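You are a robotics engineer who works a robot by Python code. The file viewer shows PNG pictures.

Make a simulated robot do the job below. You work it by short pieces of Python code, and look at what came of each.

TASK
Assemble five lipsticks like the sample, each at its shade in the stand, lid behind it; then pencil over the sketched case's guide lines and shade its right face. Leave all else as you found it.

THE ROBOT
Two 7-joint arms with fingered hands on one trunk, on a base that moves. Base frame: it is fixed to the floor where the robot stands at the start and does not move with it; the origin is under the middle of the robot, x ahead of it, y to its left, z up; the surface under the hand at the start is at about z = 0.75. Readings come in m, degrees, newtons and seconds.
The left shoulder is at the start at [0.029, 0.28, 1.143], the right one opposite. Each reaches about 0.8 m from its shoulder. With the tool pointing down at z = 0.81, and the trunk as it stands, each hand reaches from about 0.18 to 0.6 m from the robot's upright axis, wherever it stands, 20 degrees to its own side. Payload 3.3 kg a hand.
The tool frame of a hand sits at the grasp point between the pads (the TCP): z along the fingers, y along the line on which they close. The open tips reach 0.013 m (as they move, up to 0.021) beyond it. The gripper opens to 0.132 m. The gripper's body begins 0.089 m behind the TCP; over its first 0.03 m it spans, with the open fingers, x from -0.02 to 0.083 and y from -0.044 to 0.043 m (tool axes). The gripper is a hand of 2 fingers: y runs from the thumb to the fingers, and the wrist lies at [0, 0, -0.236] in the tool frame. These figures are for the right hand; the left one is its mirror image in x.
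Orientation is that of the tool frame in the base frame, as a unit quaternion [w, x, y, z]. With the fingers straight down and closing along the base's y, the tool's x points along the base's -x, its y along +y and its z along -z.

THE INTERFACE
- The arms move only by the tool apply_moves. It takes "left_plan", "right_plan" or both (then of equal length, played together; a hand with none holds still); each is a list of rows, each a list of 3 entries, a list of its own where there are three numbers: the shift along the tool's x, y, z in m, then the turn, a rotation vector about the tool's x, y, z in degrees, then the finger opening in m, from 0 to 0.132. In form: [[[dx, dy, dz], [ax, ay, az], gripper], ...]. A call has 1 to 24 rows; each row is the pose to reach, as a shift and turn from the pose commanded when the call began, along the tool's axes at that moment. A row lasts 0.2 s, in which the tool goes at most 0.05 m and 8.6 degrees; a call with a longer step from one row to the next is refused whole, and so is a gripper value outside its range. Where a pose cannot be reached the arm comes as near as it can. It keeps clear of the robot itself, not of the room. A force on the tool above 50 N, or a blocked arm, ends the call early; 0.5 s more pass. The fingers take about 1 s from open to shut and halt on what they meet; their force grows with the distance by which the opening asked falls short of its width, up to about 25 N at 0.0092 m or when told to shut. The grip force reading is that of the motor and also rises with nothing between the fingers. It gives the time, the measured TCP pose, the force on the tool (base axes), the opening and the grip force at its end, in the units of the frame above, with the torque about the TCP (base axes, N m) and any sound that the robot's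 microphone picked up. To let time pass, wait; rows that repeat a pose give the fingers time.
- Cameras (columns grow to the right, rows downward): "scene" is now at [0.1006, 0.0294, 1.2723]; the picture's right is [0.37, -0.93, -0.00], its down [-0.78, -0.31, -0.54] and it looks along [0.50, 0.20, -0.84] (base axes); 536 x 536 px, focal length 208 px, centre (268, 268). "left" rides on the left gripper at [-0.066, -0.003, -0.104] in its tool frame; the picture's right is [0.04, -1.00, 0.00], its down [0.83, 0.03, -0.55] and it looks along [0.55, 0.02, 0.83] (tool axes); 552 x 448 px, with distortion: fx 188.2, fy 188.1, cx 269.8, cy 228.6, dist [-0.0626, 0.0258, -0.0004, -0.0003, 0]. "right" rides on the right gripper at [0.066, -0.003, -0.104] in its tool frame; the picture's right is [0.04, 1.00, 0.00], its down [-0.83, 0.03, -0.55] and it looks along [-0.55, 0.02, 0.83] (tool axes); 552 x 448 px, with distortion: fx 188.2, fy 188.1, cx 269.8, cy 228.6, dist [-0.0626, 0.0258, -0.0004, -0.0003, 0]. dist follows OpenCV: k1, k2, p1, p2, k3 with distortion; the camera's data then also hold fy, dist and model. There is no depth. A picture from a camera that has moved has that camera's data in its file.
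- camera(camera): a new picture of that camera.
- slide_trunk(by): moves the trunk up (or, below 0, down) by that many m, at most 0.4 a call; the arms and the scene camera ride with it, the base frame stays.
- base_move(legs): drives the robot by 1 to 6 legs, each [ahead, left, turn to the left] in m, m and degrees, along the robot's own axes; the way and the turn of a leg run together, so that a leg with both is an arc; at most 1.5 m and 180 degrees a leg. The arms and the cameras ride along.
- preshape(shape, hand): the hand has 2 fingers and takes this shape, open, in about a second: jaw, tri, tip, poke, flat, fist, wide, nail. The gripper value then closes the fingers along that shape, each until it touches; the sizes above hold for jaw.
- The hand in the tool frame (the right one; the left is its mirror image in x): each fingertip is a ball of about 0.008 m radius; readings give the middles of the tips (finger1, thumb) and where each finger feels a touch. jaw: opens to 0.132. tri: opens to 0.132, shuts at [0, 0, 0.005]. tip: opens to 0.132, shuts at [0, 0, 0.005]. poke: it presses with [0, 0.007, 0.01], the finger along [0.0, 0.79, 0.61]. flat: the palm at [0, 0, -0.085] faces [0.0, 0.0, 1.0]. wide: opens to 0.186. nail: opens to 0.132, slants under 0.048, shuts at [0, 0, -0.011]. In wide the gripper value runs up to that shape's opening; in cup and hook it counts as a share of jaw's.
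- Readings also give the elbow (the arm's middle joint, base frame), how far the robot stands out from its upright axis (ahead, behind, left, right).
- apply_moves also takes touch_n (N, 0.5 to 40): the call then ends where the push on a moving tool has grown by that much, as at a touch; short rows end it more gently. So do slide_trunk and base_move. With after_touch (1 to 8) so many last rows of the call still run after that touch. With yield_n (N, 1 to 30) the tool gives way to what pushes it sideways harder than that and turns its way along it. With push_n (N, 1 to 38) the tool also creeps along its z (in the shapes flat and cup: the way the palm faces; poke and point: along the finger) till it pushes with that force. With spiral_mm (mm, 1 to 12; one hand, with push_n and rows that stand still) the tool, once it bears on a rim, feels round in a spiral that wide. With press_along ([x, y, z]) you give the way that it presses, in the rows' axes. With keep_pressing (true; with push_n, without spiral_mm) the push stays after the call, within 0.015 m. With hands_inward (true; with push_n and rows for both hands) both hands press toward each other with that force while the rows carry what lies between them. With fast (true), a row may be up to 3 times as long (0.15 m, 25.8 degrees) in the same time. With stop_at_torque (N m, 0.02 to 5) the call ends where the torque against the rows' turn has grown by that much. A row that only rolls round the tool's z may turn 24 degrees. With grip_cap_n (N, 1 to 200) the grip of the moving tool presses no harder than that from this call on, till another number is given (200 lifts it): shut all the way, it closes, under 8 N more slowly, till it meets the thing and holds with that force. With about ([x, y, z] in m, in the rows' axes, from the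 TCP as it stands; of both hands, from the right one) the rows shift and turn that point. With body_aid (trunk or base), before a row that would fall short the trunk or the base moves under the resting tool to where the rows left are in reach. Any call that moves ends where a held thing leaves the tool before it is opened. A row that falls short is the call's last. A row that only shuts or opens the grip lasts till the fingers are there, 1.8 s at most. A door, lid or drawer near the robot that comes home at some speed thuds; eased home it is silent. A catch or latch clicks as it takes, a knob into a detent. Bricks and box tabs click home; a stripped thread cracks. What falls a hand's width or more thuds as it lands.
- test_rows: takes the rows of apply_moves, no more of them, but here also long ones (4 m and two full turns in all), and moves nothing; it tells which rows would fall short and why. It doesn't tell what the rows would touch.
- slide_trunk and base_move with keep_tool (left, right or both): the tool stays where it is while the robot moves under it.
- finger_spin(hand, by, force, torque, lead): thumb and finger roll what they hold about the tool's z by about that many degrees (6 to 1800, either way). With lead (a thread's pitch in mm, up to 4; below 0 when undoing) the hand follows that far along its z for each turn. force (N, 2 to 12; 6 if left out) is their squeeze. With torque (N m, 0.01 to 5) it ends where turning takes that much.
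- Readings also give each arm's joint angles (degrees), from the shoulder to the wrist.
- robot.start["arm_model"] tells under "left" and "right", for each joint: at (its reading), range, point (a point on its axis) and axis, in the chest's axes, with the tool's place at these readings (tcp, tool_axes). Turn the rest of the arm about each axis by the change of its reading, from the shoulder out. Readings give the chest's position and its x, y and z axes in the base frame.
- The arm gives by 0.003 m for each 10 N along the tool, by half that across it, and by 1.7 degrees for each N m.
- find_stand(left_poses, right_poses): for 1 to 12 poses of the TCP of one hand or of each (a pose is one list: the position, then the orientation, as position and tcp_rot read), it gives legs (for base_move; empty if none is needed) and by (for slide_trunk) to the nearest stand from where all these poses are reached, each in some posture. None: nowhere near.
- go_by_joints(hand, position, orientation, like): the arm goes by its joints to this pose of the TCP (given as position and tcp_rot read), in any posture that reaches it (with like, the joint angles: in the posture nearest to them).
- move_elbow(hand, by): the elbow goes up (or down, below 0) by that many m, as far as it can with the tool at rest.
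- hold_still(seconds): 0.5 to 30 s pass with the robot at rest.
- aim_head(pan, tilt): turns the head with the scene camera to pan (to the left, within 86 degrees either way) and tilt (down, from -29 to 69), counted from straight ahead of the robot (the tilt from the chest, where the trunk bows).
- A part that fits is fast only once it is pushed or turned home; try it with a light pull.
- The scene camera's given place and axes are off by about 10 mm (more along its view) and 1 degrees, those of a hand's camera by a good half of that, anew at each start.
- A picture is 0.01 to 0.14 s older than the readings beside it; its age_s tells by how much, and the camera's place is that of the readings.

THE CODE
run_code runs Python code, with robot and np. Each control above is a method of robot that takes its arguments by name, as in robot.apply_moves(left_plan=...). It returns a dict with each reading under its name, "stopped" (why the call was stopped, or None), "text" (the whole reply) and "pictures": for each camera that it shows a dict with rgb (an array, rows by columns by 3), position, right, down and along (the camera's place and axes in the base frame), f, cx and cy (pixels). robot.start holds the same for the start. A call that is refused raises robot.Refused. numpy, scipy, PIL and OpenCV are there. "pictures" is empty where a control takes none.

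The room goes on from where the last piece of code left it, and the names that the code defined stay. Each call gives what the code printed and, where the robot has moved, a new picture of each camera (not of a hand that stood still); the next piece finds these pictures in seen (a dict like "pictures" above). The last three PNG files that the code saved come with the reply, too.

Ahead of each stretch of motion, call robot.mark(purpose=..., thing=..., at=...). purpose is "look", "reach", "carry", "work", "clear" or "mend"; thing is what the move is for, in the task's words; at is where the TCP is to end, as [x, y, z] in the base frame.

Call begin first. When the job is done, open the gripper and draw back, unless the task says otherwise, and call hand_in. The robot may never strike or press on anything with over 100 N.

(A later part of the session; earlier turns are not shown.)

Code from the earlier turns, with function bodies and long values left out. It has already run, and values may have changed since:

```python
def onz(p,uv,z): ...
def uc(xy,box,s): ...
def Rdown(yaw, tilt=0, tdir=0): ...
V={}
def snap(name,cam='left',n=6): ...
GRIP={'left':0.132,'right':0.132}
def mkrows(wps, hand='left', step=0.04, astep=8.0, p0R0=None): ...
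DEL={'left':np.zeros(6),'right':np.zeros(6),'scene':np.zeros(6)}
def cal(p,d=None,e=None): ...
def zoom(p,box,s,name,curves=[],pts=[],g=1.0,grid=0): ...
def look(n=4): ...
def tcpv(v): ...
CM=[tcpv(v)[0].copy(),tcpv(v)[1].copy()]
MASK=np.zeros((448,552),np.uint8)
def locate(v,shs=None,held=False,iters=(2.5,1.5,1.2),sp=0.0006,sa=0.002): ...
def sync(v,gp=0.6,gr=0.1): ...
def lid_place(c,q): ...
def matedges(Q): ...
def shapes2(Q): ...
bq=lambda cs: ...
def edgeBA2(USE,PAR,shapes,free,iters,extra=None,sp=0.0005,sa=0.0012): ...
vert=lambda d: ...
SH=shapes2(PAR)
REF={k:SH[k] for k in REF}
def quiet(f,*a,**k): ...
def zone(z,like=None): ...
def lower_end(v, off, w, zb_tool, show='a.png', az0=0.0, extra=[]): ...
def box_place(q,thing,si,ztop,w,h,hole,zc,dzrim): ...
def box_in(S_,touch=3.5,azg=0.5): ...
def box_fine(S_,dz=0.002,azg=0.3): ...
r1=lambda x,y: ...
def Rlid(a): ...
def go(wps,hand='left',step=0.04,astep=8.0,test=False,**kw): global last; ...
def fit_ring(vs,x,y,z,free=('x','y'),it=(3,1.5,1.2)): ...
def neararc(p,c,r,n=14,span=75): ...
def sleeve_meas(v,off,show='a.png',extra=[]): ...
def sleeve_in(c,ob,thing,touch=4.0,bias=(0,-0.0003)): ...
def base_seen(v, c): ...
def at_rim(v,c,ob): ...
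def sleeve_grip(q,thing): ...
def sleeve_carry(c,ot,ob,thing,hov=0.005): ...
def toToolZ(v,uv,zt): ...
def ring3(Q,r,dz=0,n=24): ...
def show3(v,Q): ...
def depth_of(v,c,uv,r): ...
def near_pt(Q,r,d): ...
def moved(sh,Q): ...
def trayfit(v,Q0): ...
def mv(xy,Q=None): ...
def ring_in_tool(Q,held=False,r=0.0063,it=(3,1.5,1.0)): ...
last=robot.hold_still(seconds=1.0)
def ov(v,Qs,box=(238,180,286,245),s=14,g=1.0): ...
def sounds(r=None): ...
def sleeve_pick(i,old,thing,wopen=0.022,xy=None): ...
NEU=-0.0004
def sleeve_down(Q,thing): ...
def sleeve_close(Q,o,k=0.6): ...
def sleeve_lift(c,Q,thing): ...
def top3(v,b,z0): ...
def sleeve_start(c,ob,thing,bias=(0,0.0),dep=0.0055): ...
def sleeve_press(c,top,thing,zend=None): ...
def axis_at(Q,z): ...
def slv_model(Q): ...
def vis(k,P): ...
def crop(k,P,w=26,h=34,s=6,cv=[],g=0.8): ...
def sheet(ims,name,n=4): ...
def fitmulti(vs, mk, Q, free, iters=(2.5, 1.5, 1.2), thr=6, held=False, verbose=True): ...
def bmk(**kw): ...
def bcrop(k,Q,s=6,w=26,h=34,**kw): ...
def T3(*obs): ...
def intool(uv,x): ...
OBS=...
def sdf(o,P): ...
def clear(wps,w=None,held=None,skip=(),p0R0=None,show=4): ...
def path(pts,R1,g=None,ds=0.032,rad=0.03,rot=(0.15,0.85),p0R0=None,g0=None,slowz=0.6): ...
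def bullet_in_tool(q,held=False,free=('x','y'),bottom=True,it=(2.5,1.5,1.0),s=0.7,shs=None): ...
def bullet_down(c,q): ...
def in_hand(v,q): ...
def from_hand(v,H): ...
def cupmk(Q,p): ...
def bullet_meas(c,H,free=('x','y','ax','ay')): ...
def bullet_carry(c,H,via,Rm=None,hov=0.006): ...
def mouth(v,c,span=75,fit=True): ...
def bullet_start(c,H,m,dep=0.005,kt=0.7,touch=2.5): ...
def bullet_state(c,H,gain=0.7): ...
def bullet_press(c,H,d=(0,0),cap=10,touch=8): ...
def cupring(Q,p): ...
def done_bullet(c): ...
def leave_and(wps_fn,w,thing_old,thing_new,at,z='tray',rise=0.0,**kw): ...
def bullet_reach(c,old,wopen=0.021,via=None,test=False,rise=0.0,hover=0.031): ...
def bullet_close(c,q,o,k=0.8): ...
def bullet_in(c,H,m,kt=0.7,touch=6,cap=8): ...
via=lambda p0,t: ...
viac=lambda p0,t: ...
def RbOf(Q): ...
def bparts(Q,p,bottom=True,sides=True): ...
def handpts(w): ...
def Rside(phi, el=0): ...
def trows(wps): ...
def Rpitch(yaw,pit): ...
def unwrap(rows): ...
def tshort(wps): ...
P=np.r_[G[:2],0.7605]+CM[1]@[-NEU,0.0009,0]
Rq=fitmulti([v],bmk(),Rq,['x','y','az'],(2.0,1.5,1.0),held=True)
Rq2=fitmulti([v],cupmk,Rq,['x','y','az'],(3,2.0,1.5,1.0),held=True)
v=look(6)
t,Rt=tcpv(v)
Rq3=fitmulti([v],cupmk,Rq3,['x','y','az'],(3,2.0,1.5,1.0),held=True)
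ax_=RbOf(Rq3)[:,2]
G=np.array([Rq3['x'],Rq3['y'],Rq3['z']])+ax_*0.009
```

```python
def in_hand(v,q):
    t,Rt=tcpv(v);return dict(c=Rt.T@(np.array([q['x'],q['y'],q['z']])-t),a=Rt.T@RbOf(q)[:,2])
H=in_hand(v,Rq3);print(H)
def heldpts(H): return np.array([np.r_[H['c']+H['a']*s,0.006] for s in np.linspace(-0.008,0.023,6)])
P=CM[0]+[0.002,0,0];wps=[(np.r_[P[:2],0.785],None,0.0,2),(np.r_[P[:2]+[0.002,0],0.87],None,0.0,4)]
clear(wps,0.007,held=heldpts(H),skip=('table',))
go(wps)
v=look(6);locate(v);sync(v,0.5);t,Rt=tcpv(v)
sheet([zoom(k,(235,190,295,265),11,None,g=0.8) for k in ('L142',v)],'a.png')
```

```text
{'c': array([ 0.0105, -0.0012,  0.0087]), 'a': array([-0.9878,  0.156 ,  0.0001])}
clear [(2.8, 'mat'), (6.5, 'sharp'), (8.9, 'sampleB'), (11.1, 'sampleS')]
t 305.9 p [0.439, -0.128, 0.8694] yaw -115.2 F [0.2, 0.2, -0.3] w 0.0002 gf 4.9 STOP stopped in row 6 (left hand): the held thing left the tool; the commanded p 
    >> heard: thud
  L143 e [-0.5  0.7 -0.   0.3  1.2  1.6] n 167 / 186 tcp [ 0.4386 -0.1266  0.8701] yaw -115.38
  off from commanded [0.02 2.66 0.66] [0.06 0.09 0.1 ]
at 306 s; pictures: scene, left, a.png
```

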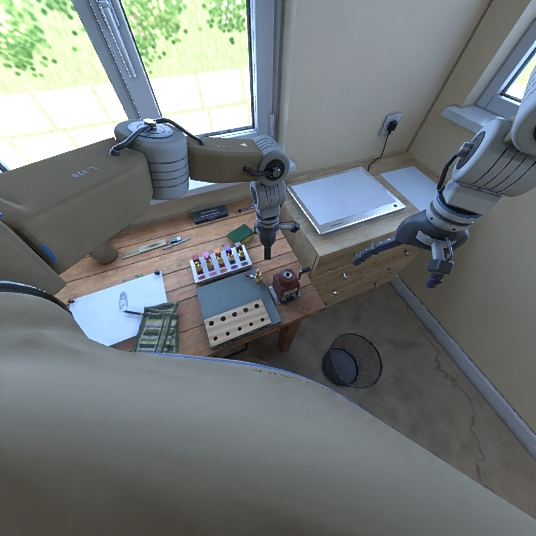

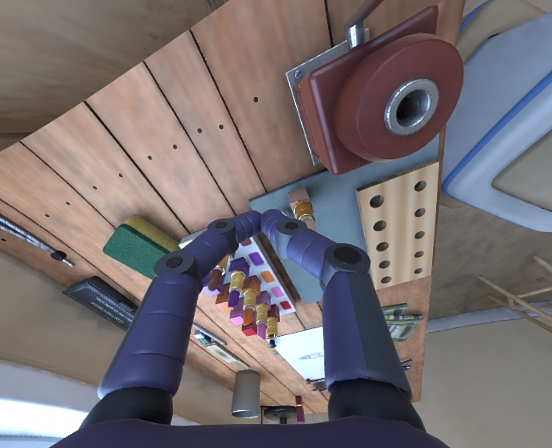

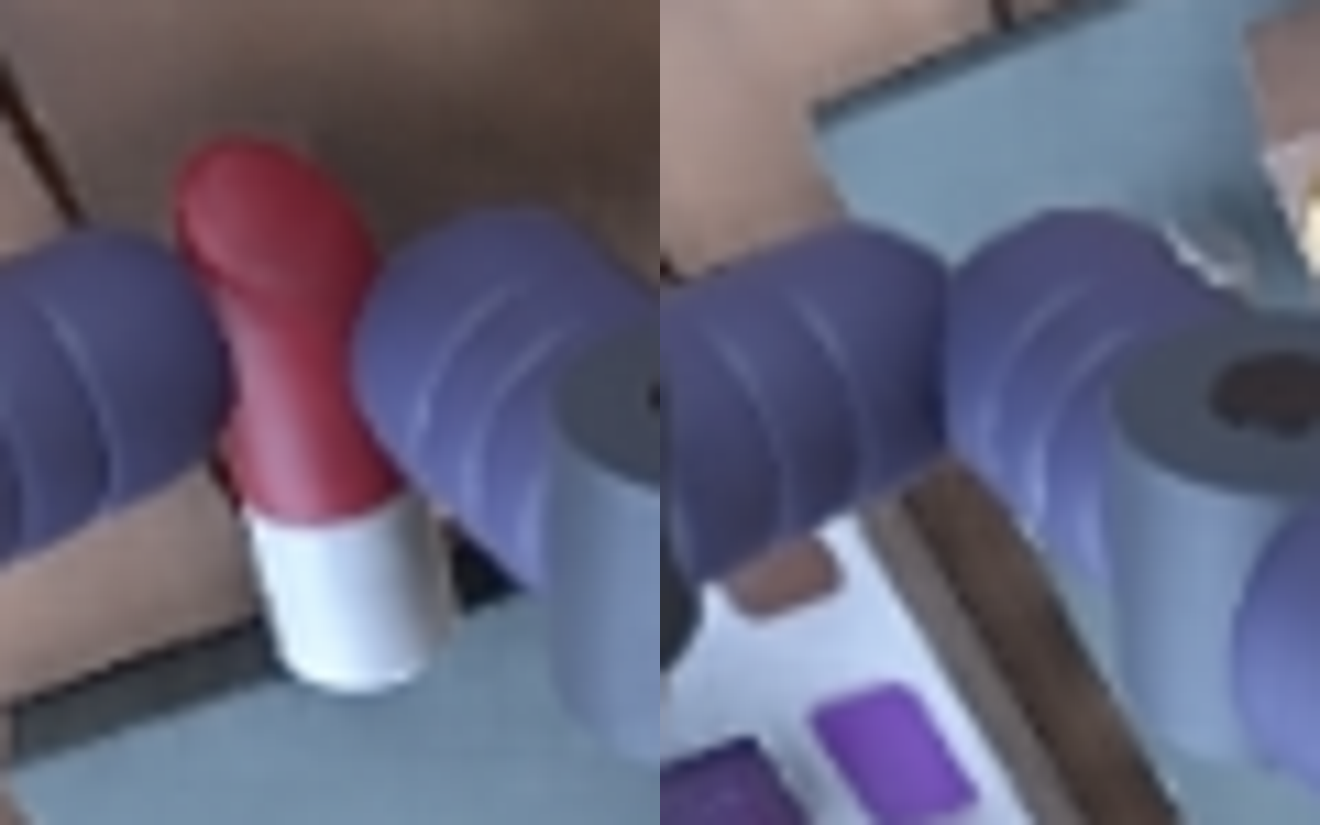

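```python
s_=snap('S_r','scene',12);zoom(s_,(215,245,305,335),11,'b.png',g=0.8)
r_=snap('R_r','right',12);zoom(r_,(395,95,505,205),9,'c.png',g=0.8)
zoom(v,(240,160,350,270),9,'a.png',g=0.8)
```

```text
at 306 s; pictures: b.png, c.png, a.png
```

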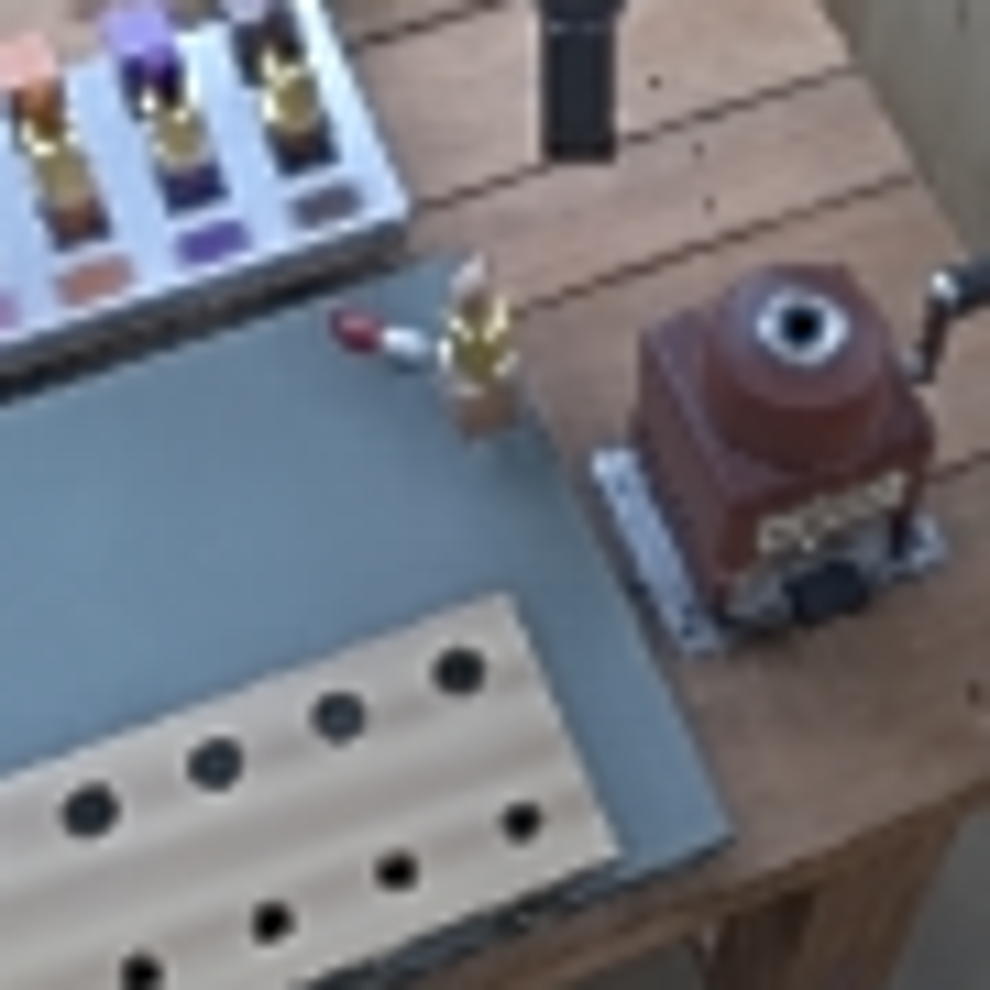

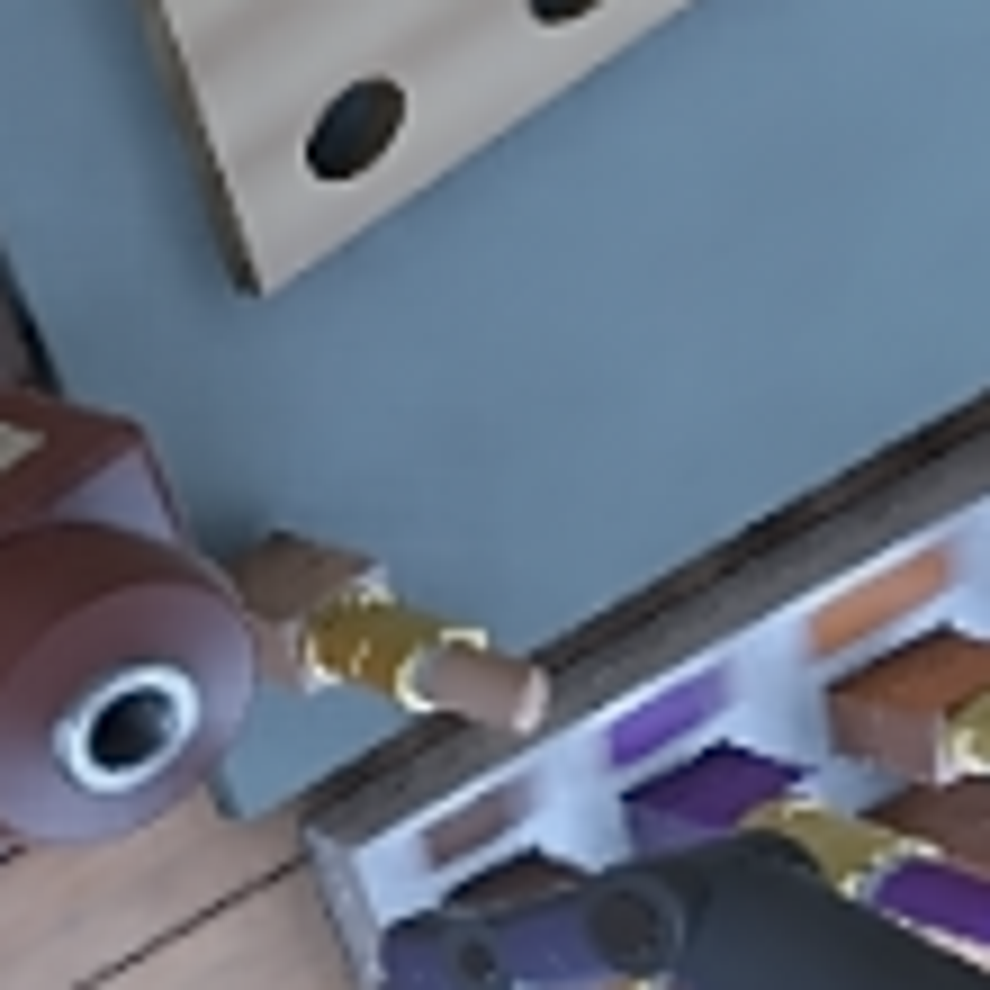

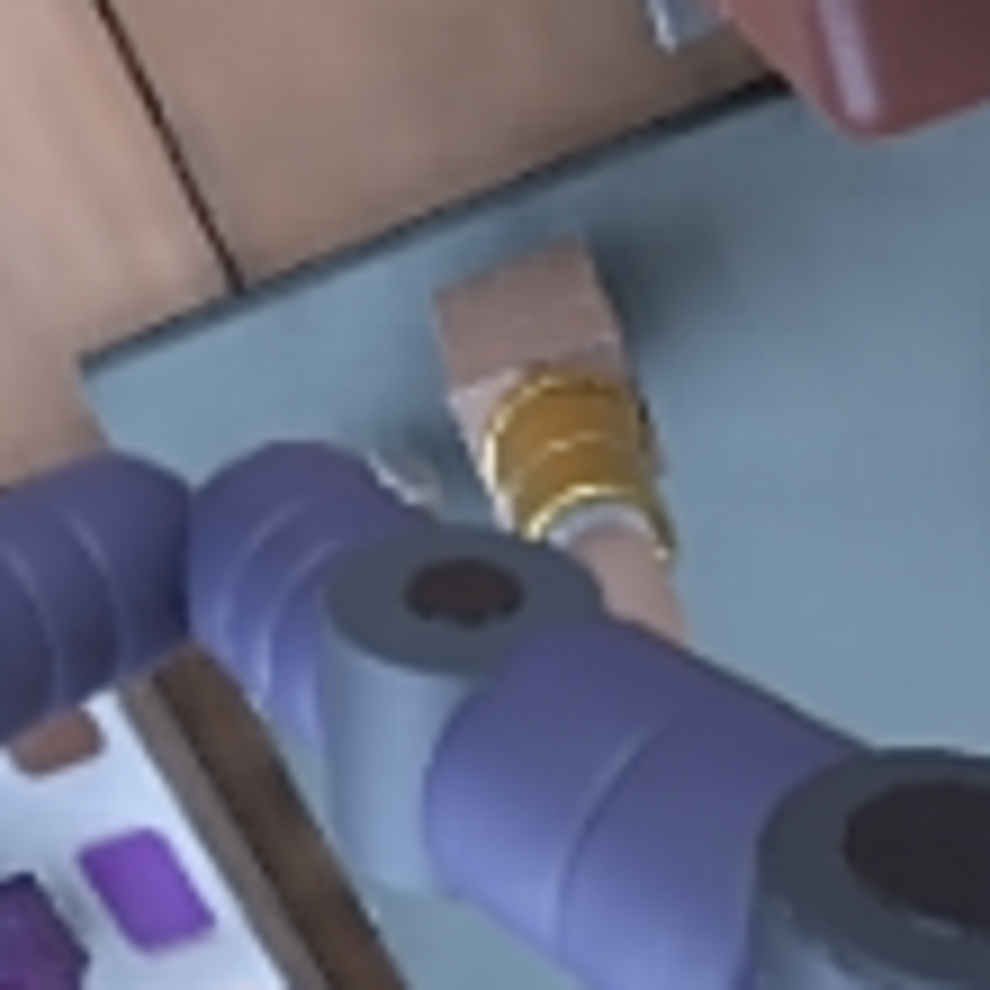

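```python
s_=V['S_r'];bxs=((215,245,305,335),11)
ps=cal(s_) if 'scene' in DEL else s_
A_=onz(ps,uc((430,352),*bxs),0.7655);B_=onz(ps,uc((331,322),*bxs),0.7655);Cc=onz(ps,uc((383,336),*bxs),0.7655)
h5=onz(ps,uc((460,670),*bxs),0.7674);sw=onz(ps,uc((213,241),*bxs),0.7705)
print(A_,B_,Cc,'hole',h5,SH['h5'] if isinstance(SH['h5'][0],str) else SH['h5'][0].mean(0),REF['h5'][1] if isinstance(REF['h5'][0],str) else REF['h5'][0].mean(0),'swatch',sw,REF['w1'][0].mean(0))
print('cup face',onz(cal(v),uc((405,478),(240,160,350,270),9),0.7655))
print(np.degrees(np.arctan2(*(B_-A_)[[1,0]])))
zoom(r_,(440,150,552,260),9,'c.png',g=0.7)
zoom(s_,(340,100,500,300),5,'b.png',g=0.7)
```

```text
[ 0.4413 -0.0746  0.7655] [ 0.4661 -0.05    0.7655] [ 0.4537 -0.0632  0.7655] hole [ 0.3358 -0.0376  0.7674] ('c', (np.float64(0.28367605985618527), np.float64(-0.027986162744700616), np.float64(0.7674295323873448), np.float64(0.006535566879188123))) [ 0.2842 -0.0336  0.7674] swatch [ 0.5096 -0.026   0.7705] [ 0.5064 -0.0283  0.7705]
cup face [ 0.4392 -0.0739  0.7655]
44.824569123273136
at 306 s; pictures: c.png, b.png
```

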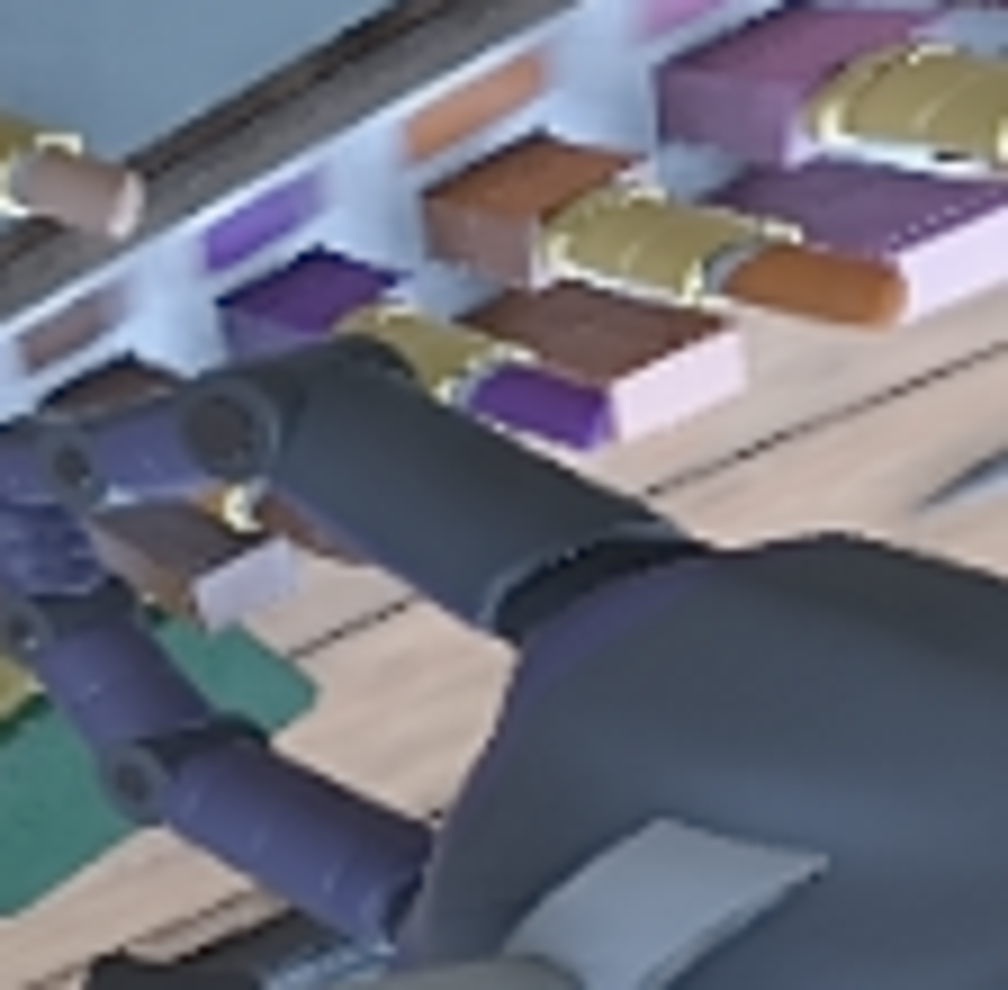

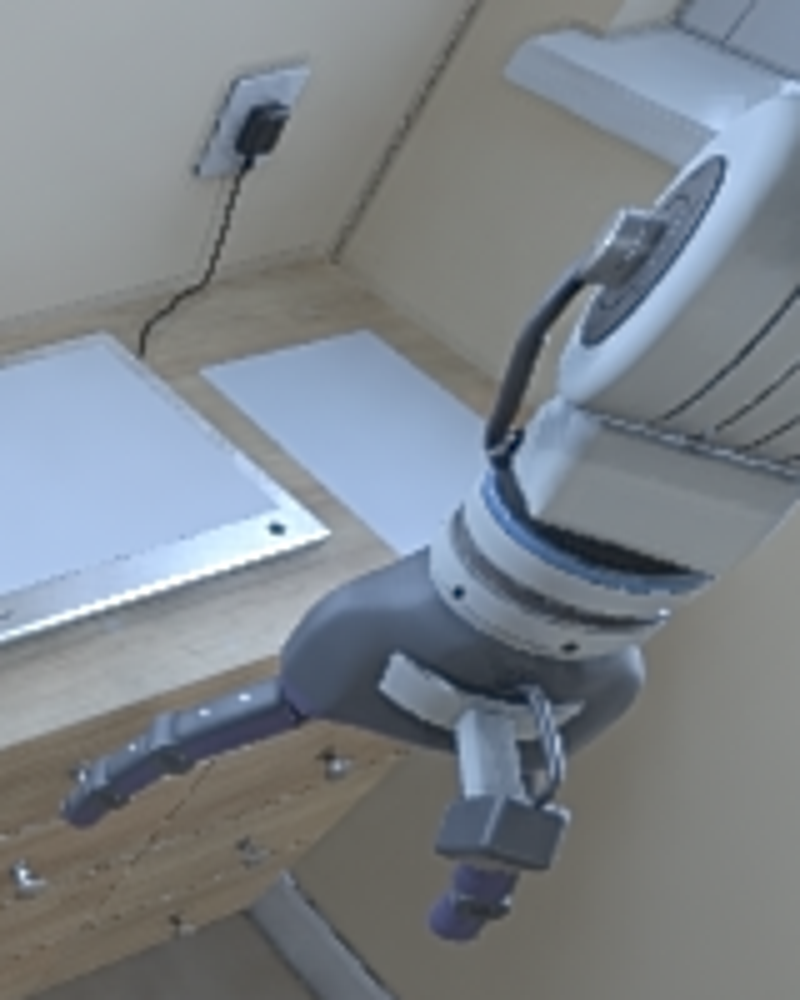

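```python
G=np.array([0.4547,-0.0598,0.7655]);AZ=45
pre=[((0.445,-0.105,0.89),Rdown(180),0.02),((0.45,-0.08,0.89),Rdown(112),0.02),(np.r_[G[:2],0.89],Rdown(AZ),0.02),(np.r_[G[:2],0.757],None,0.02),(np.r_[G[:2],0.87],None,0.008)]
A=np.r_[G[:2],0.87];Bp=np.array([0.535,0.088,0.875])
for phi in (45,30,15,0,-15,-30,-45,-60):
    out=[]
    for nm,f in (('even',np.linspace(0,1,7)[1:]),('early',np.array([0.4,0.7,0.9,1,1,1]))):
        w=pre+[(A*(1-s)+s*Bp,Rpitch(AZ+(phi-AZ)*y,pt),0.008) for s,y,pt in zip(np.linspace(0,1,7)[1:],f,(15,30,45,60,75,90))]+[((0.545,0.088,0.83),None,0.008)]
        print(phi,nm,'|',tshort(w))
```

```text
45 even | left hand would fall short: row 9, 10, 11, 12 (row 9: joint 3, 5 at its end (1 is at the shoulder); short by 0.021 m and 19.0 degrees; the last pose is in reach with the trunk moved by -0.05 m; with b
45 early | left hand would fall short: row 9, 10, 11, 12 (row 9: joint 3, 5 at its end (1 is at the shoulder); short by 0.021 m and 19.0 degrees; the last pose is in reach with the trunk moved by -0.05 m; with b
30 even | left hand would fall short: row 9, 10, 11, 12 (row 9: joint 3, 5 at its end (1 is at the shoulder); short by 0.02 m and 18.0 degrees; another posture of the arm reaches the last pose; with body_aid th
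30 early | left hand would fall short: row 9, 10, 11, 12 (row 9: joint 3, 5 at its end (1 is at the shoulder); short by 0.013 m and 13.0 degrees; another posture of the arm reaches the last pose; with body_aid t
15 even | left hand would fall short: row 9, 10, 11, 12 (row 9: joint 3, 5 at its end (1 is at the shoulder); short by 0.014 m and 14.0 degrees; another posture of the arm reaches the last pose; with body_aid t
15 early | left hand would fall short: row 9, 10, 11, 12 (row 9: joint 3, 5 at its end (1 is at the shoulder); short by 0.018 m and 19.0 degrees; another posture of the arm reaches the last pose; with body_aid t
0 even | left hand would fall short: row 9, 10, 11, 12 (row 9: joint 3, 5 at its end (1 is at the shoulder); short by 0.018 m and 20.0 degrees; another posture of the arm reaches the last pose; with body_aid t
0 early | left hand would fall short: row 9, 10, 11, 12 (row 9: joint 3, 5 at its end (1 is at the shoulder); short by 0.023 m and 25.0 degrees; another posture of the arm reaches the last pose; with body_aid t
-15 even | left hand would fall short: row 9, 10, 11, 12 (row 9: joint 3, 5 at its end (1 is at the shoulder); short by 0.02 m and 25.0 degrees; another posture of the arm reaches the last pose; with body_aid th
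-15 early | left hand would fall short: row 9, 10, 11, 12 (row 9: joint 3, 5 at its end (1 is at the shoulder); short by 0.027 m and 36.0 degrees; another posture of the arm reaches the last pose; with body_aid t
-30 even | left hand would fall short: row 9, 10, 11, 12 (row 9: joint 3, 5 at its end (1 is at the shoulder); short by 0.023 m and 32.0 degrees; another posture of the arm reaches the last pose; with body_aid t
-30 early | left hand would fall short: row 9, 10, 11, 12 (row 9: joint 3, 5 at its end (1 is at the shoulder); short by 0.028 m and 44.0 degrees; another posture of the arm reaches the last pose; with body_aid t
-45 even | left hand would fall short: row 9, 10, 11, 12 (row 9: joint 3, 5 at its end (1 is at the shoulder); short by 0.025 m and 37.0 degrees; another posture of the arm reaches the last pose; with body_aid t
-45 early | left hand would fall short: row 9, 10, 11, 12 (row 9: joint 3 at its end (1 is at the shoulder); short by 0.026 m and 45.0 degrees; another posture of the arm reaches the last pose; with body_aid the 
-60 even | left hand would fall short: row 9, 10, 11, 12 (row 9: joint 3, 5 at its end (1 is at the shoulder); short by 0.027 m and 51.0 degrees; another posture of the arm reaches the last pose; with body_aid t
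-60 early | left hand would fall short: row 9, 10, 11, 12 (row 9: joint 3, 7 at its end (1 is at the shoulder); short by 0.031 m and 66.0 degrees; another posture of the arm reaches the last pose; with body_aid t
at 306 s; pictures: scene
```

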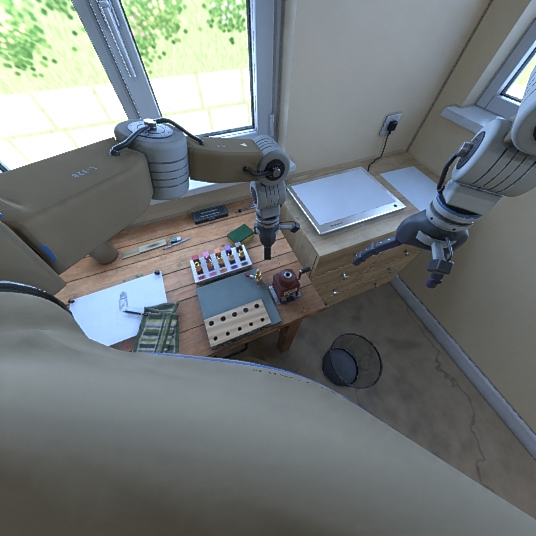

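```python
robot.mark(purpose='mend',thing='dropped red bullet',at=[0.4547,-0.0598,0.757])
last=robot.preshape(shape='nail',hand='left');GRIP['left']=last['left_gripper_width'];print(last['text'][:700])
v=look(6);locate(v)
Rq=dict(x=0.4483,y=-0.0662,z=0.7655,az=45,rw=0.0059,rc=0.0059,h=0.0131)
Rq=fitmulti([v],bmk(),Rq,['x','y','az'],(4,2.5,1.5,1.0),held=True)
crop(v,(Rq['x'],Rq['y'],Rq['z']),40,40,11,[a for a,b in bparts(Rq,cal(v))]).save('a.png')
zoom(v,(0,0,552,448),2,'b.png')
```

```text
time: 307.1
left_position: [0.4389, -0.1281, 0.8693]
left_tcp_rot: [0.0, 0.845, 0.536, -0.001]
left_contact_force: [-0.3, 0.2, 0.0]
left_ft_torque: [-0.02, 0.06, 0.01]
left_gripper_width: 0.1266
left_gripper_force: 0.1
left_shape: nail
left_fingertips: [[-0.0006, 0.0699, 0.0075], [-0.0002, -0.0706, 0.0054]]
left_joint angles: [80.7, 11.5, -98.5, 59.9, -76.0, -3.2, 161.3]
left_elbow: [0.4351, 0.0688, 1.2301]
right_position: [0.1676, -0.2824, 1.0454]
right_tcp_rot: [-0.002, 0.406, 0.914, 0.0]
right_contact_force: [0.3, -0.2, 0.3]
right_ft_torque: [0.0, -0.01, 0.01]
right_gripper_width: 0.1321
right_gripper_force: 0.0
right_shape: jaw
right_fingertips: [[0.0001, 0.0741, 0.0049], [-0.0003, -0.07
  L144 e [-0.5  0.7 -0.   0.4  1.2  1.6] n 169 / 186 tcp [ 0.4386 -0.1266  0.87  ] yaw -115.38
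{'x': 0.4484, 'y': -0.0658, 'az': 40.9726} n 43 med 0.13
at 307 s; pictures: scene, left, a.png, b.png
```

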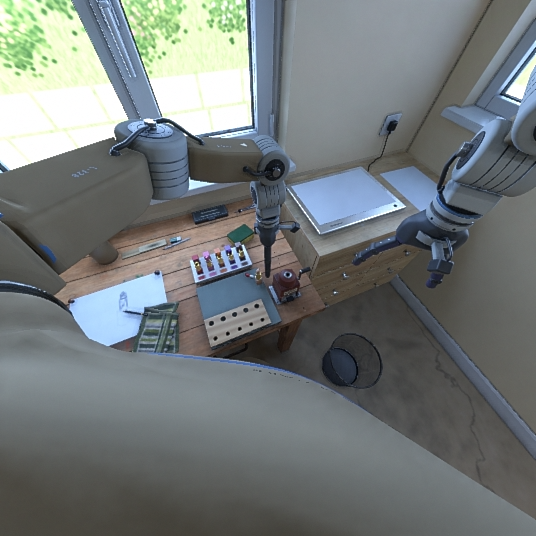

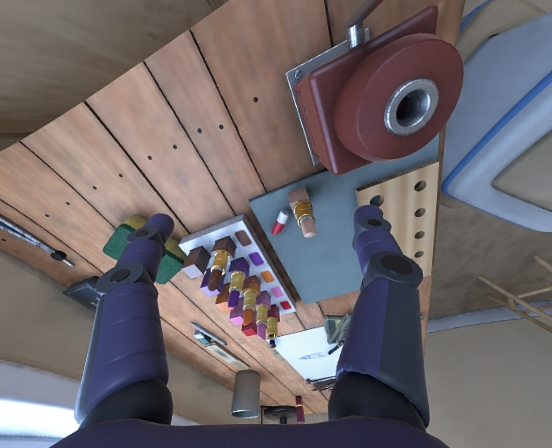

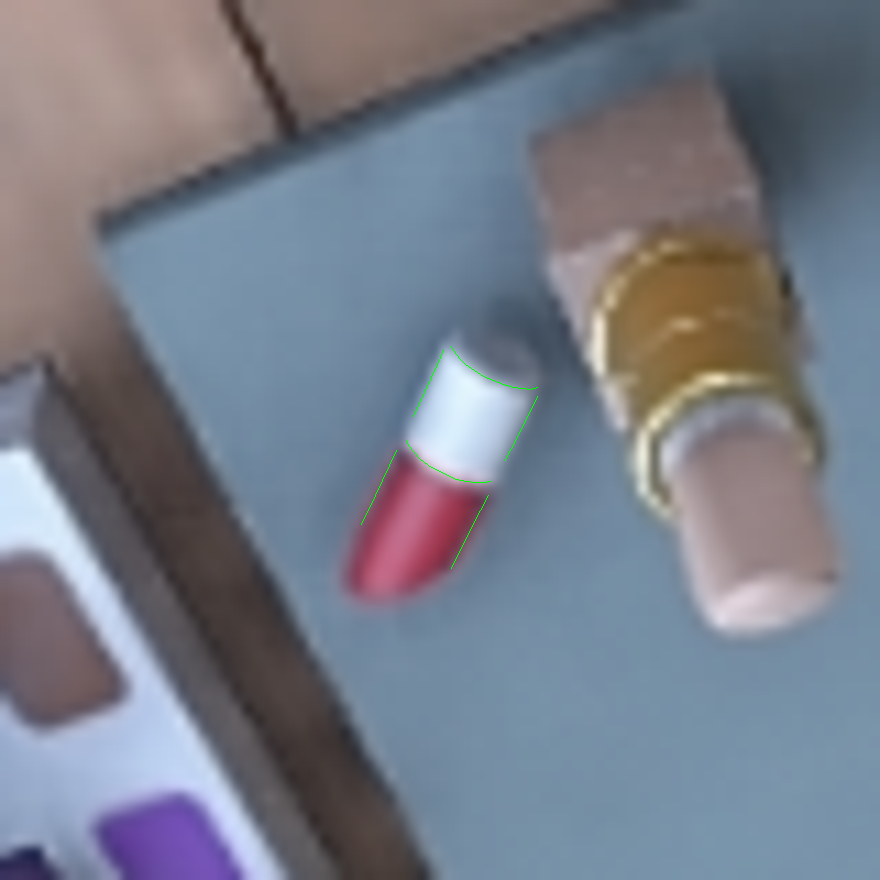

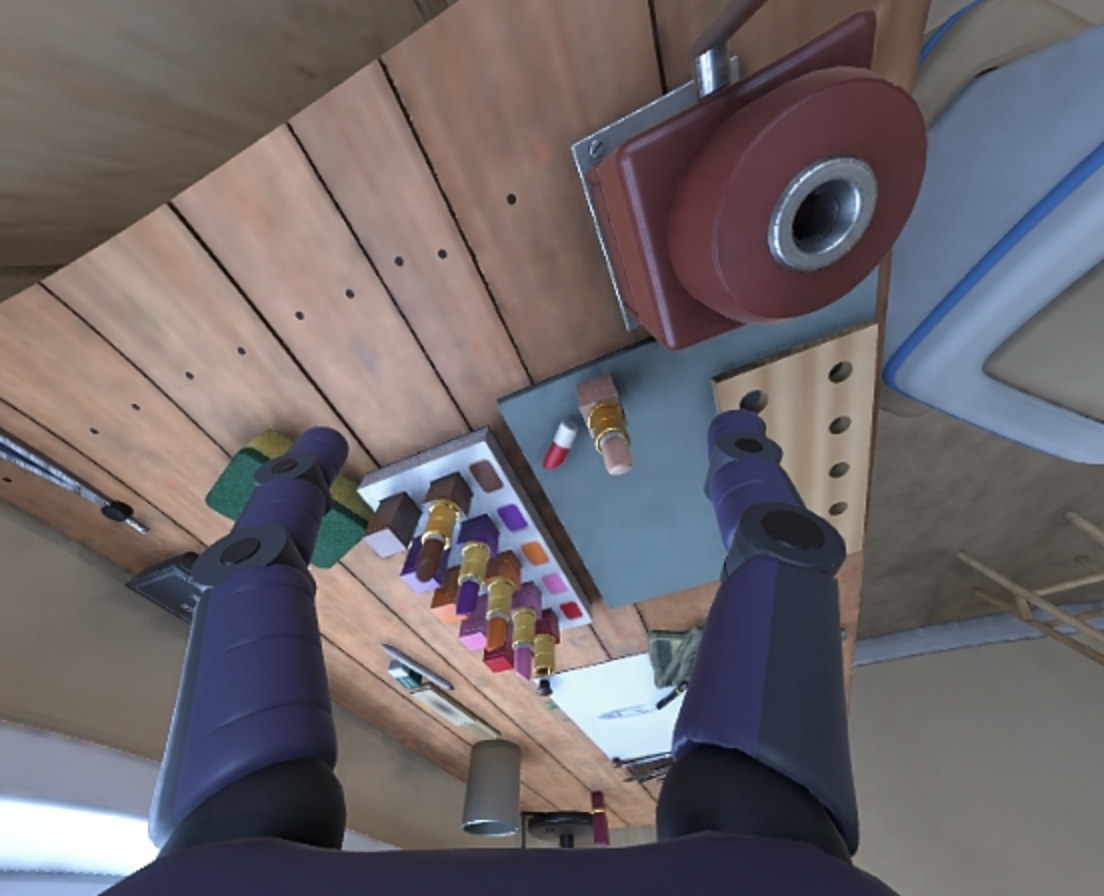

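```python
print('stand corner',onz(cal(v),(244,214),0.7705),onz(cal(v),(295.5,312),0.7705))
G=np.array([Rq['x'],Rq['y'],Rq['z']])+RbOf(Rq)[:,2]*0.008;AZ=Rq['az'];p0=CM[0].copy();hov=np.r_[G[:2],0.872]
wps=[]
for i in range(1,25):
    f=i/24;z=p0[2]+0.026*np.sin(np.pi*min(f*4,0.5))-(p0[2]+0.026-hov[2])*np.clip((f-0.6)/0.4,0,1)
    wps.append((np.r_[p0[:2]+(hov[:2]-p0[:2])*f,z],Rdown(244.6+(AZ-244.6)*f),max(0.022,0.1266-0.1046*f*2.4)))
rows=unwrap(mkrows(wps,astep=8.6));print(len(rows),robot.test_rows(left_plan=rows)['text'].split('\n')[0])
clear([(a,b_,c) for a,b_,c in wps],0.1266)
_mk=mkrows
def mkrows(*a,**k): return unwrap(_mk(*a,**k))
```

```text
stand corner [ 0.4825 -0.0979  0.7705] [0.509  0.1203 0.7705]
24 every row is in reach
clear [(23.9, 'sharpT'), (25.1, 'sample'), (30.8, 'sharp'), (48.5, 'sampleS')]
at 307 s; pictures: scene
```

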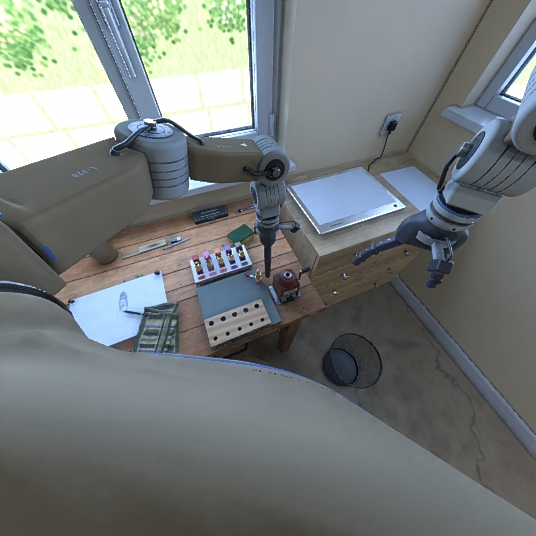

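```python
OBS['stand']=('b',0.5505,0.0035,0.0595,0.1065,-4.7,0.7705)
go(wps,astep=8.6,grip_cap_n=5);print(last['left_fingertips'],last['left_joint angles'])
v=look(6);MASK0=MASK.copy();locate(v);sync(v,0.6)
zoom(v,(80,150,440,440),3.2,'a.png',g=0.7)
```

```text
t 312.5 p [0.455, -0.0584, 0.8732] yaw 41.1 F [-0.5, 0.2, 0.6] w 0.0226 gf 0.2  
[[0.0003, 0.0189, -0.011], [-0.0004, -0.0206, -0.0109]] [96.2, 21.8, -127.3, 87.9, -54.8, 6.2, -24.5]
  L145 e [-0.7  0.1 -0.4  0.8  0.3  1.6] n 124 / 130 tcp [ 0.4537 -0.059   0.8727] yaw 41.12
  off from commanded [-0.81  1.52  0.69] [-0.07  0.11  0.14]
at 313 s; pictures: scene, left, a.png
```

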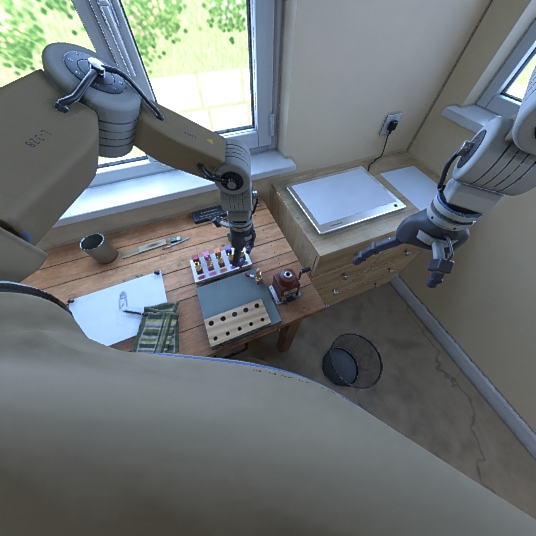

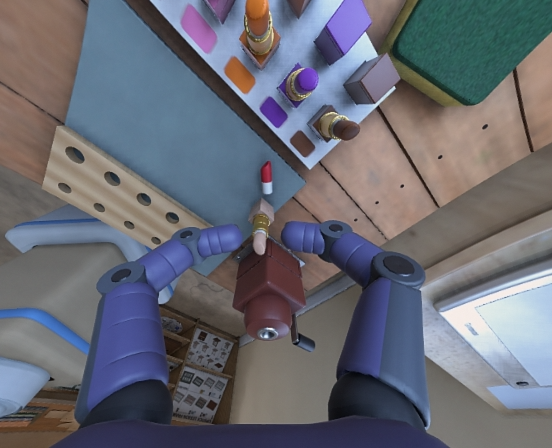

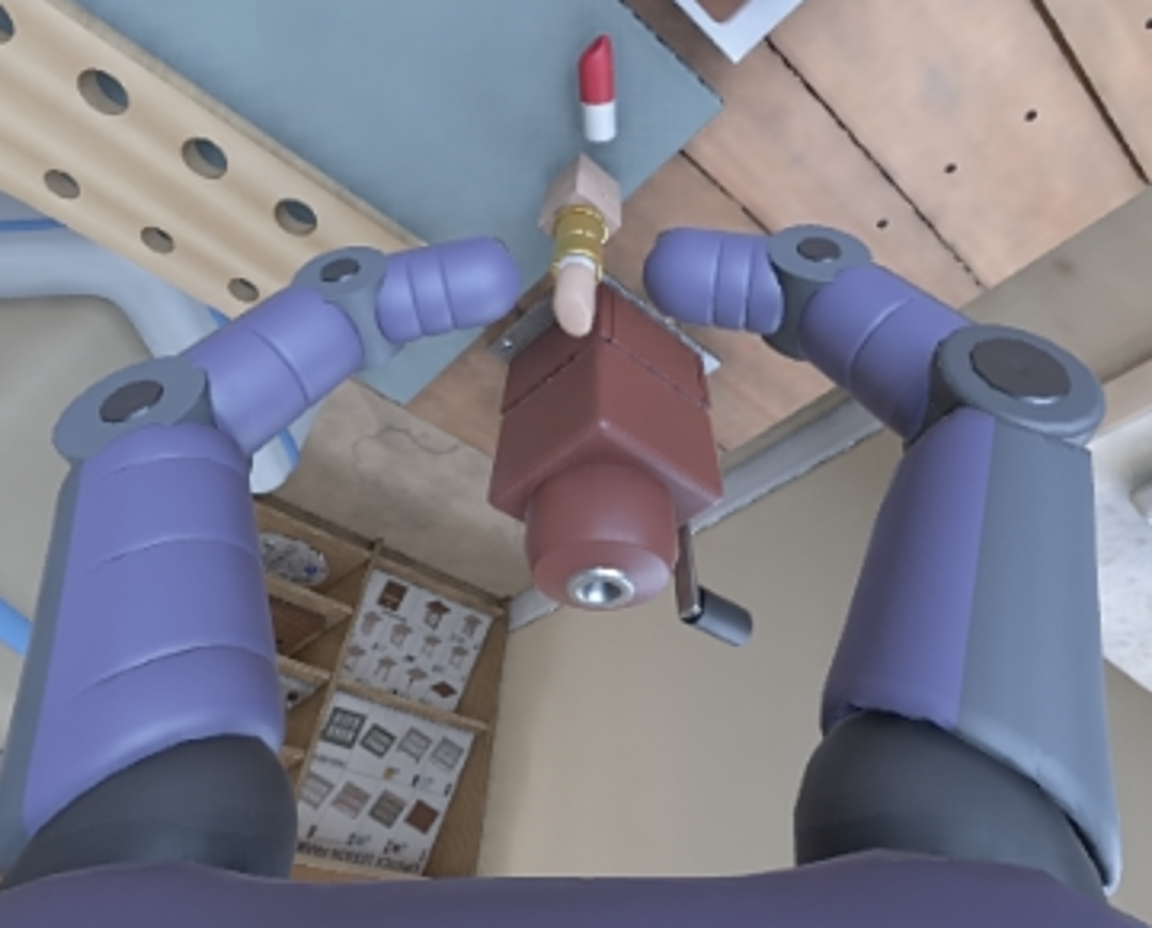

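```python
bx=((80,150,440,440),3.2);p=cal(v);t,Rt=tcpv(v)
for nm,pt,x in [('f tip',(475,280),0),('f nail',(505,243),0),('f dist',(340,268),-0.009),('f dist outer',(295,275),-0.009),('f mid',(130,398),-0.011),('f mid outer',(53,437),-0.011),
                ('t tip',(690,275),0),('t nail',(660,235),0),('t dist',(818,248),-0.009),('t dist outer',(870,255),-0.009),('t mid',(1020,368),-0.012),('t mid outer',(1105,400),-0.012)]:
    print(nm,(intool(uc(pt,*bx),x)*1000).round(1))
print('corner',onz(p,uc((735,62),*bx),0.7705),'mat corner',onz(p,uc((722,102),*bx),0.7596), 'edge',onz(p,(152,0),0.7705))
Rq=fitmulti([v,'L144'],bmk(),Rq,['x','y','z','az'],(2,1.5,1.0),held=True)
```

```text
f tip [  0.   19.4 -10. ]
f nail [ 0.  15.6  2.5]
f dist [ -9.   39.6 -17.8]
f dist outer [ -9.   46.8 -19.4]
f mid [-11.   55.1 -48.6]
f mid outer [-11.   60.5 -54.7]
t tip [  0.  -20.4 -10.9]
t nail [  0.  -15.9   3.3]
t dist [ -9.  -40.7 -17. ]
t dist outer [ -9.  -48.5 -19.6]
t mid [-12.  -55.6 -49.2]
t mid outer [-12.  -62.2 -54.7]
corner [ 0.4896 -0.0919  0.7705] mat corner [ 0.4752 -0.1023  0.7596] edge [0.505  0.0838 0.7705]
{'x': 0.4487, 'y': -0.065, 'z': 0.7641, 'az': 41.2437} n 91 med 0.16
at 313 s; pictures: none, as the robot has not moved
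```

```python
OBS['stand']=('b',0.5525,0.0035,0.0552,0.1008,-4.7,0.7705)
SHAPE=['nail'];_hp=handpts
def handpts(w):
    if SHAPE[0]!='nail': return _hp(w)
    e=(w-0.0226)/2;out=[]
    for sg in (1,-1):
        L=np.array([(0,sg*(0.0198+e),-0.011,0.0085),(0,sg*(0.0405+e*0.95),-0.0175,0.0098),(0,sg*(0.0555+e*0.6),-0.049,0.012),(0,sg*0.034,-0.087,0.014)])
        for i in range(3): out+=list(L[i]+(L[i+1]-L[i])*np.linspace(0,1,6)[:,None])
    for z in (-0.099,-0.112):
        for x in (-0.01,0.01):
            for y in np.linspace(-0.034,0.034,6): out.append((x,y,z,0.011))
    for y in (-0.008,0,0.008):
        for x,z in ((-0.074,-0.103),(-0.062,-0.112),(-0.08,-0.115)): out.append((x,y,z,0.006))
    for z in np.linspace(-0.15,-0.3,7): out.append((0,0,z,0.05))
    return np.array(out)
G=np.array([Rq['x'],Rq['y'],Rq['z']])+RbOf(Rq)[:,2]*0.0075;Rm=Rdown(35);P=np.r_[G[:2],0.757]+Rm@[-NEU,0.002,0]
clear([(P,Rm,0.021)],0.021,skip=('mat','table'),p0R0=(P+[0,0,0.1],Rm),show=6)
robot.mark(purpose='reach',thing='dropped red bullet',at=P.tolist())
go([(P+[0,0,0.085],Rm,0.021,1),(P+[0,0,0.04],Rm,0.021,2),(P+[0,0,0.022],Rm,0.021,2)])
v=look(6);locate(v);sync(v,0.7);t,Rt=tcpv(v)
Rq=fitmulti([v],bmk(),Rq,['x','y','az'],(2.5,1.5,1.0),held=True)
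G=np.array([Rq['x'],Rq['y'],Rq['z']])+RbOf(Rq)[:,2]*0.0075;print('G in tool',(Rt.T@(G-t)*1000).round(2),last['left_fingertips'])
zoom(v,(180,130,400,300),5,'a.png',[a for a,b in bparts(Rq,cal(v))],g=0.8)
```

```text
clear [(4.4, 'stand'), (7.6, 'wpu'), (18.7, 'sample'), (21.7, 'wor'), (25.4, 'sampleB'), (31.4, 'sampleS')]
t 314.6 p [0.4537, -0.0613, 0.7781] yaw 34.9 F [0.0, -0.4, 0.1] w 0.022 gf 0.1  
  L146 e [ 0.1  0.4 -0.   1.5  1.5  0.9] n 94 / 103 tcp [ 0.4534 -0.0607  0.7784] yaw 34.96
  off from commanded [ 0.55 -2.   -0.63] [-0.11  0.22 -0.04]
{'x': 0.4486, 'y': -0.0653, 'az': 41.8032} n 48 med 0.09
G in tool [-0.94 -0.1  14.22] [[0.0003, 0.0189, -0.011], [-0.0001, -0.0194, -0.0116]]
at 315 s; pictures: scene, left, a.png
```

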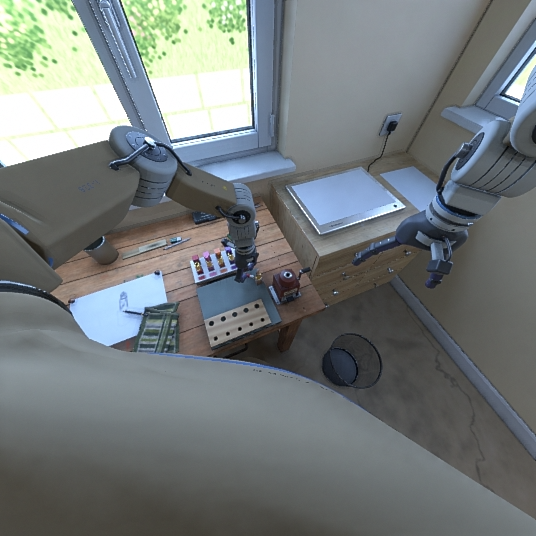

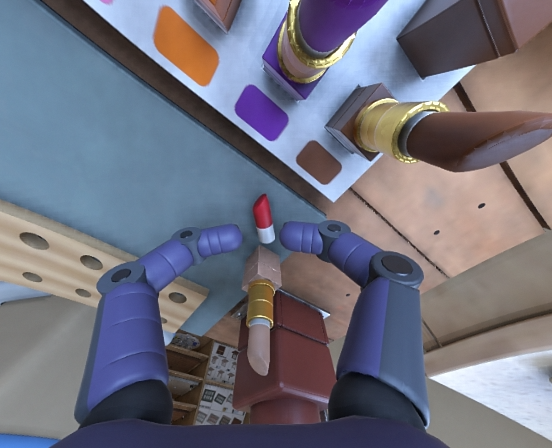

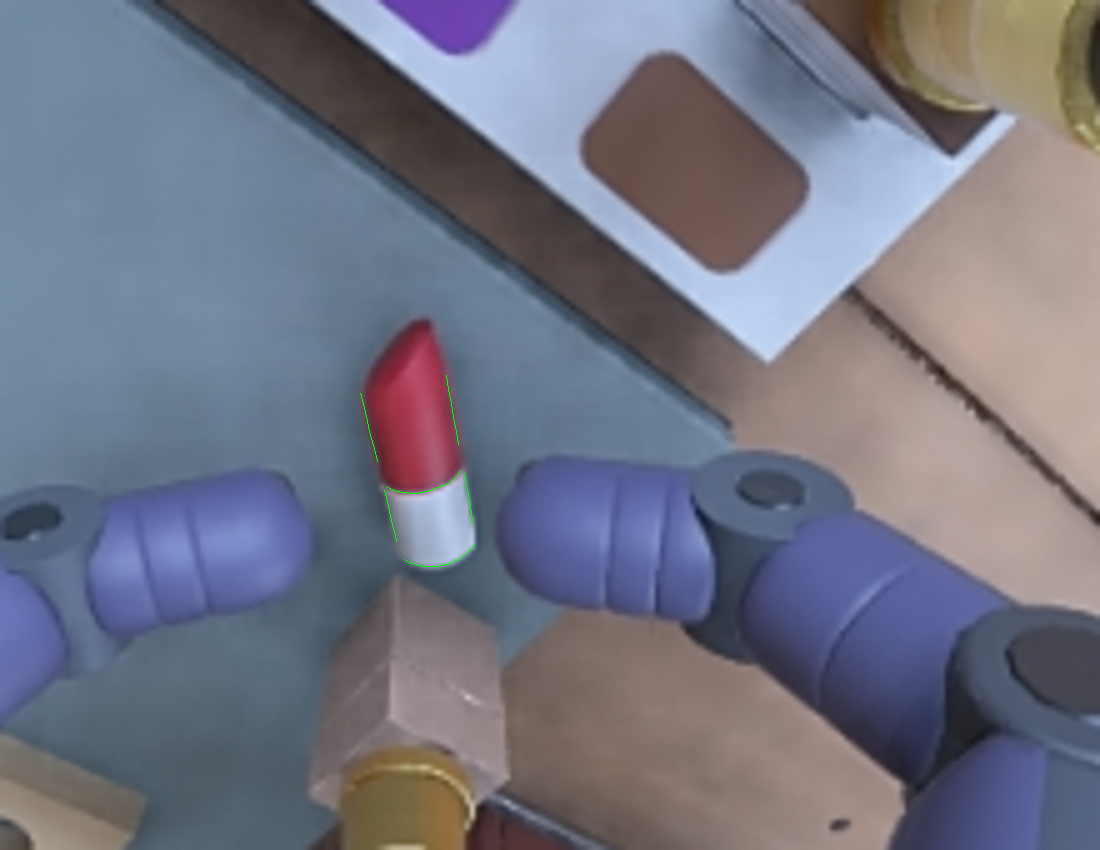

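```python
print('corner',onz(cal(v),uc((768,360),(180,130,400,300),5),0.7705))
P=np.r_[G[:2],0.753]+CM[1]@[-NEU,0.0018,0];print((P-CM[0])*1000)
clear([(P+[0,0,0.003],None,0.021)],0.021,skip=('mat','table'),show=4)
go([(np.r_[P[:2],0.769],None,None,2),(P,None,None,6)],touch_n=2.0)
v=look(6);locate(v);t,Rt=tcpv(v);print(CM[0])
Rq=fitmulti([v],bmk(),Rq,['x','y','az'],(2.0,1.5,1.0),held=True)
G=np.array([Rq['x'],Rq['y'],Rq['z']])+RbOf(Rq)[:,2]*0.0075;print('G in tool',(Rt.T@(G-t)*1000).round(2),last['left_fingertips'])
zoom(v,(180,150,400,320),5,'a.png',[a for a,b in bparts(Rq,cal(v))],g=0.8)
```

```text
corner [ 0.4897 -0.0918  0.7705]
[ -0.4165   1.0719 -25.5607]
clear [(4.1, 'stand'), (6.8, 'wpu'), (18.3, 'sample'), (21.5, 'wor')]
t 317.0 p [0.4537, -0.0594, 0.7558] yaw 34.9 F [-0.3, 0.0, -0.4] w 0.0214 gf 0.1 STOP stopped in row 8 (left hand): the force on the tool changed by as much as w 
  L147 e [-0.7 -0.  -0.3 -0.6  0.1  2.1] n 75 / 85 tcp [ 0.4527 -0.0603  0.7554] yaw 35.04
[ 0.4529 -0.059   0.7558]
{'x': 0.4485, 'y': -0.0652, 'az': 41.7867} n 47 med 0.09
G in tool [-1.2  -0.64 -8.72] [[0.0006, 0.0173, -0.0107], [-0.0001, -0.0194, -0.0116]]
at 317 s; pictures: scene, left, a.png
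```

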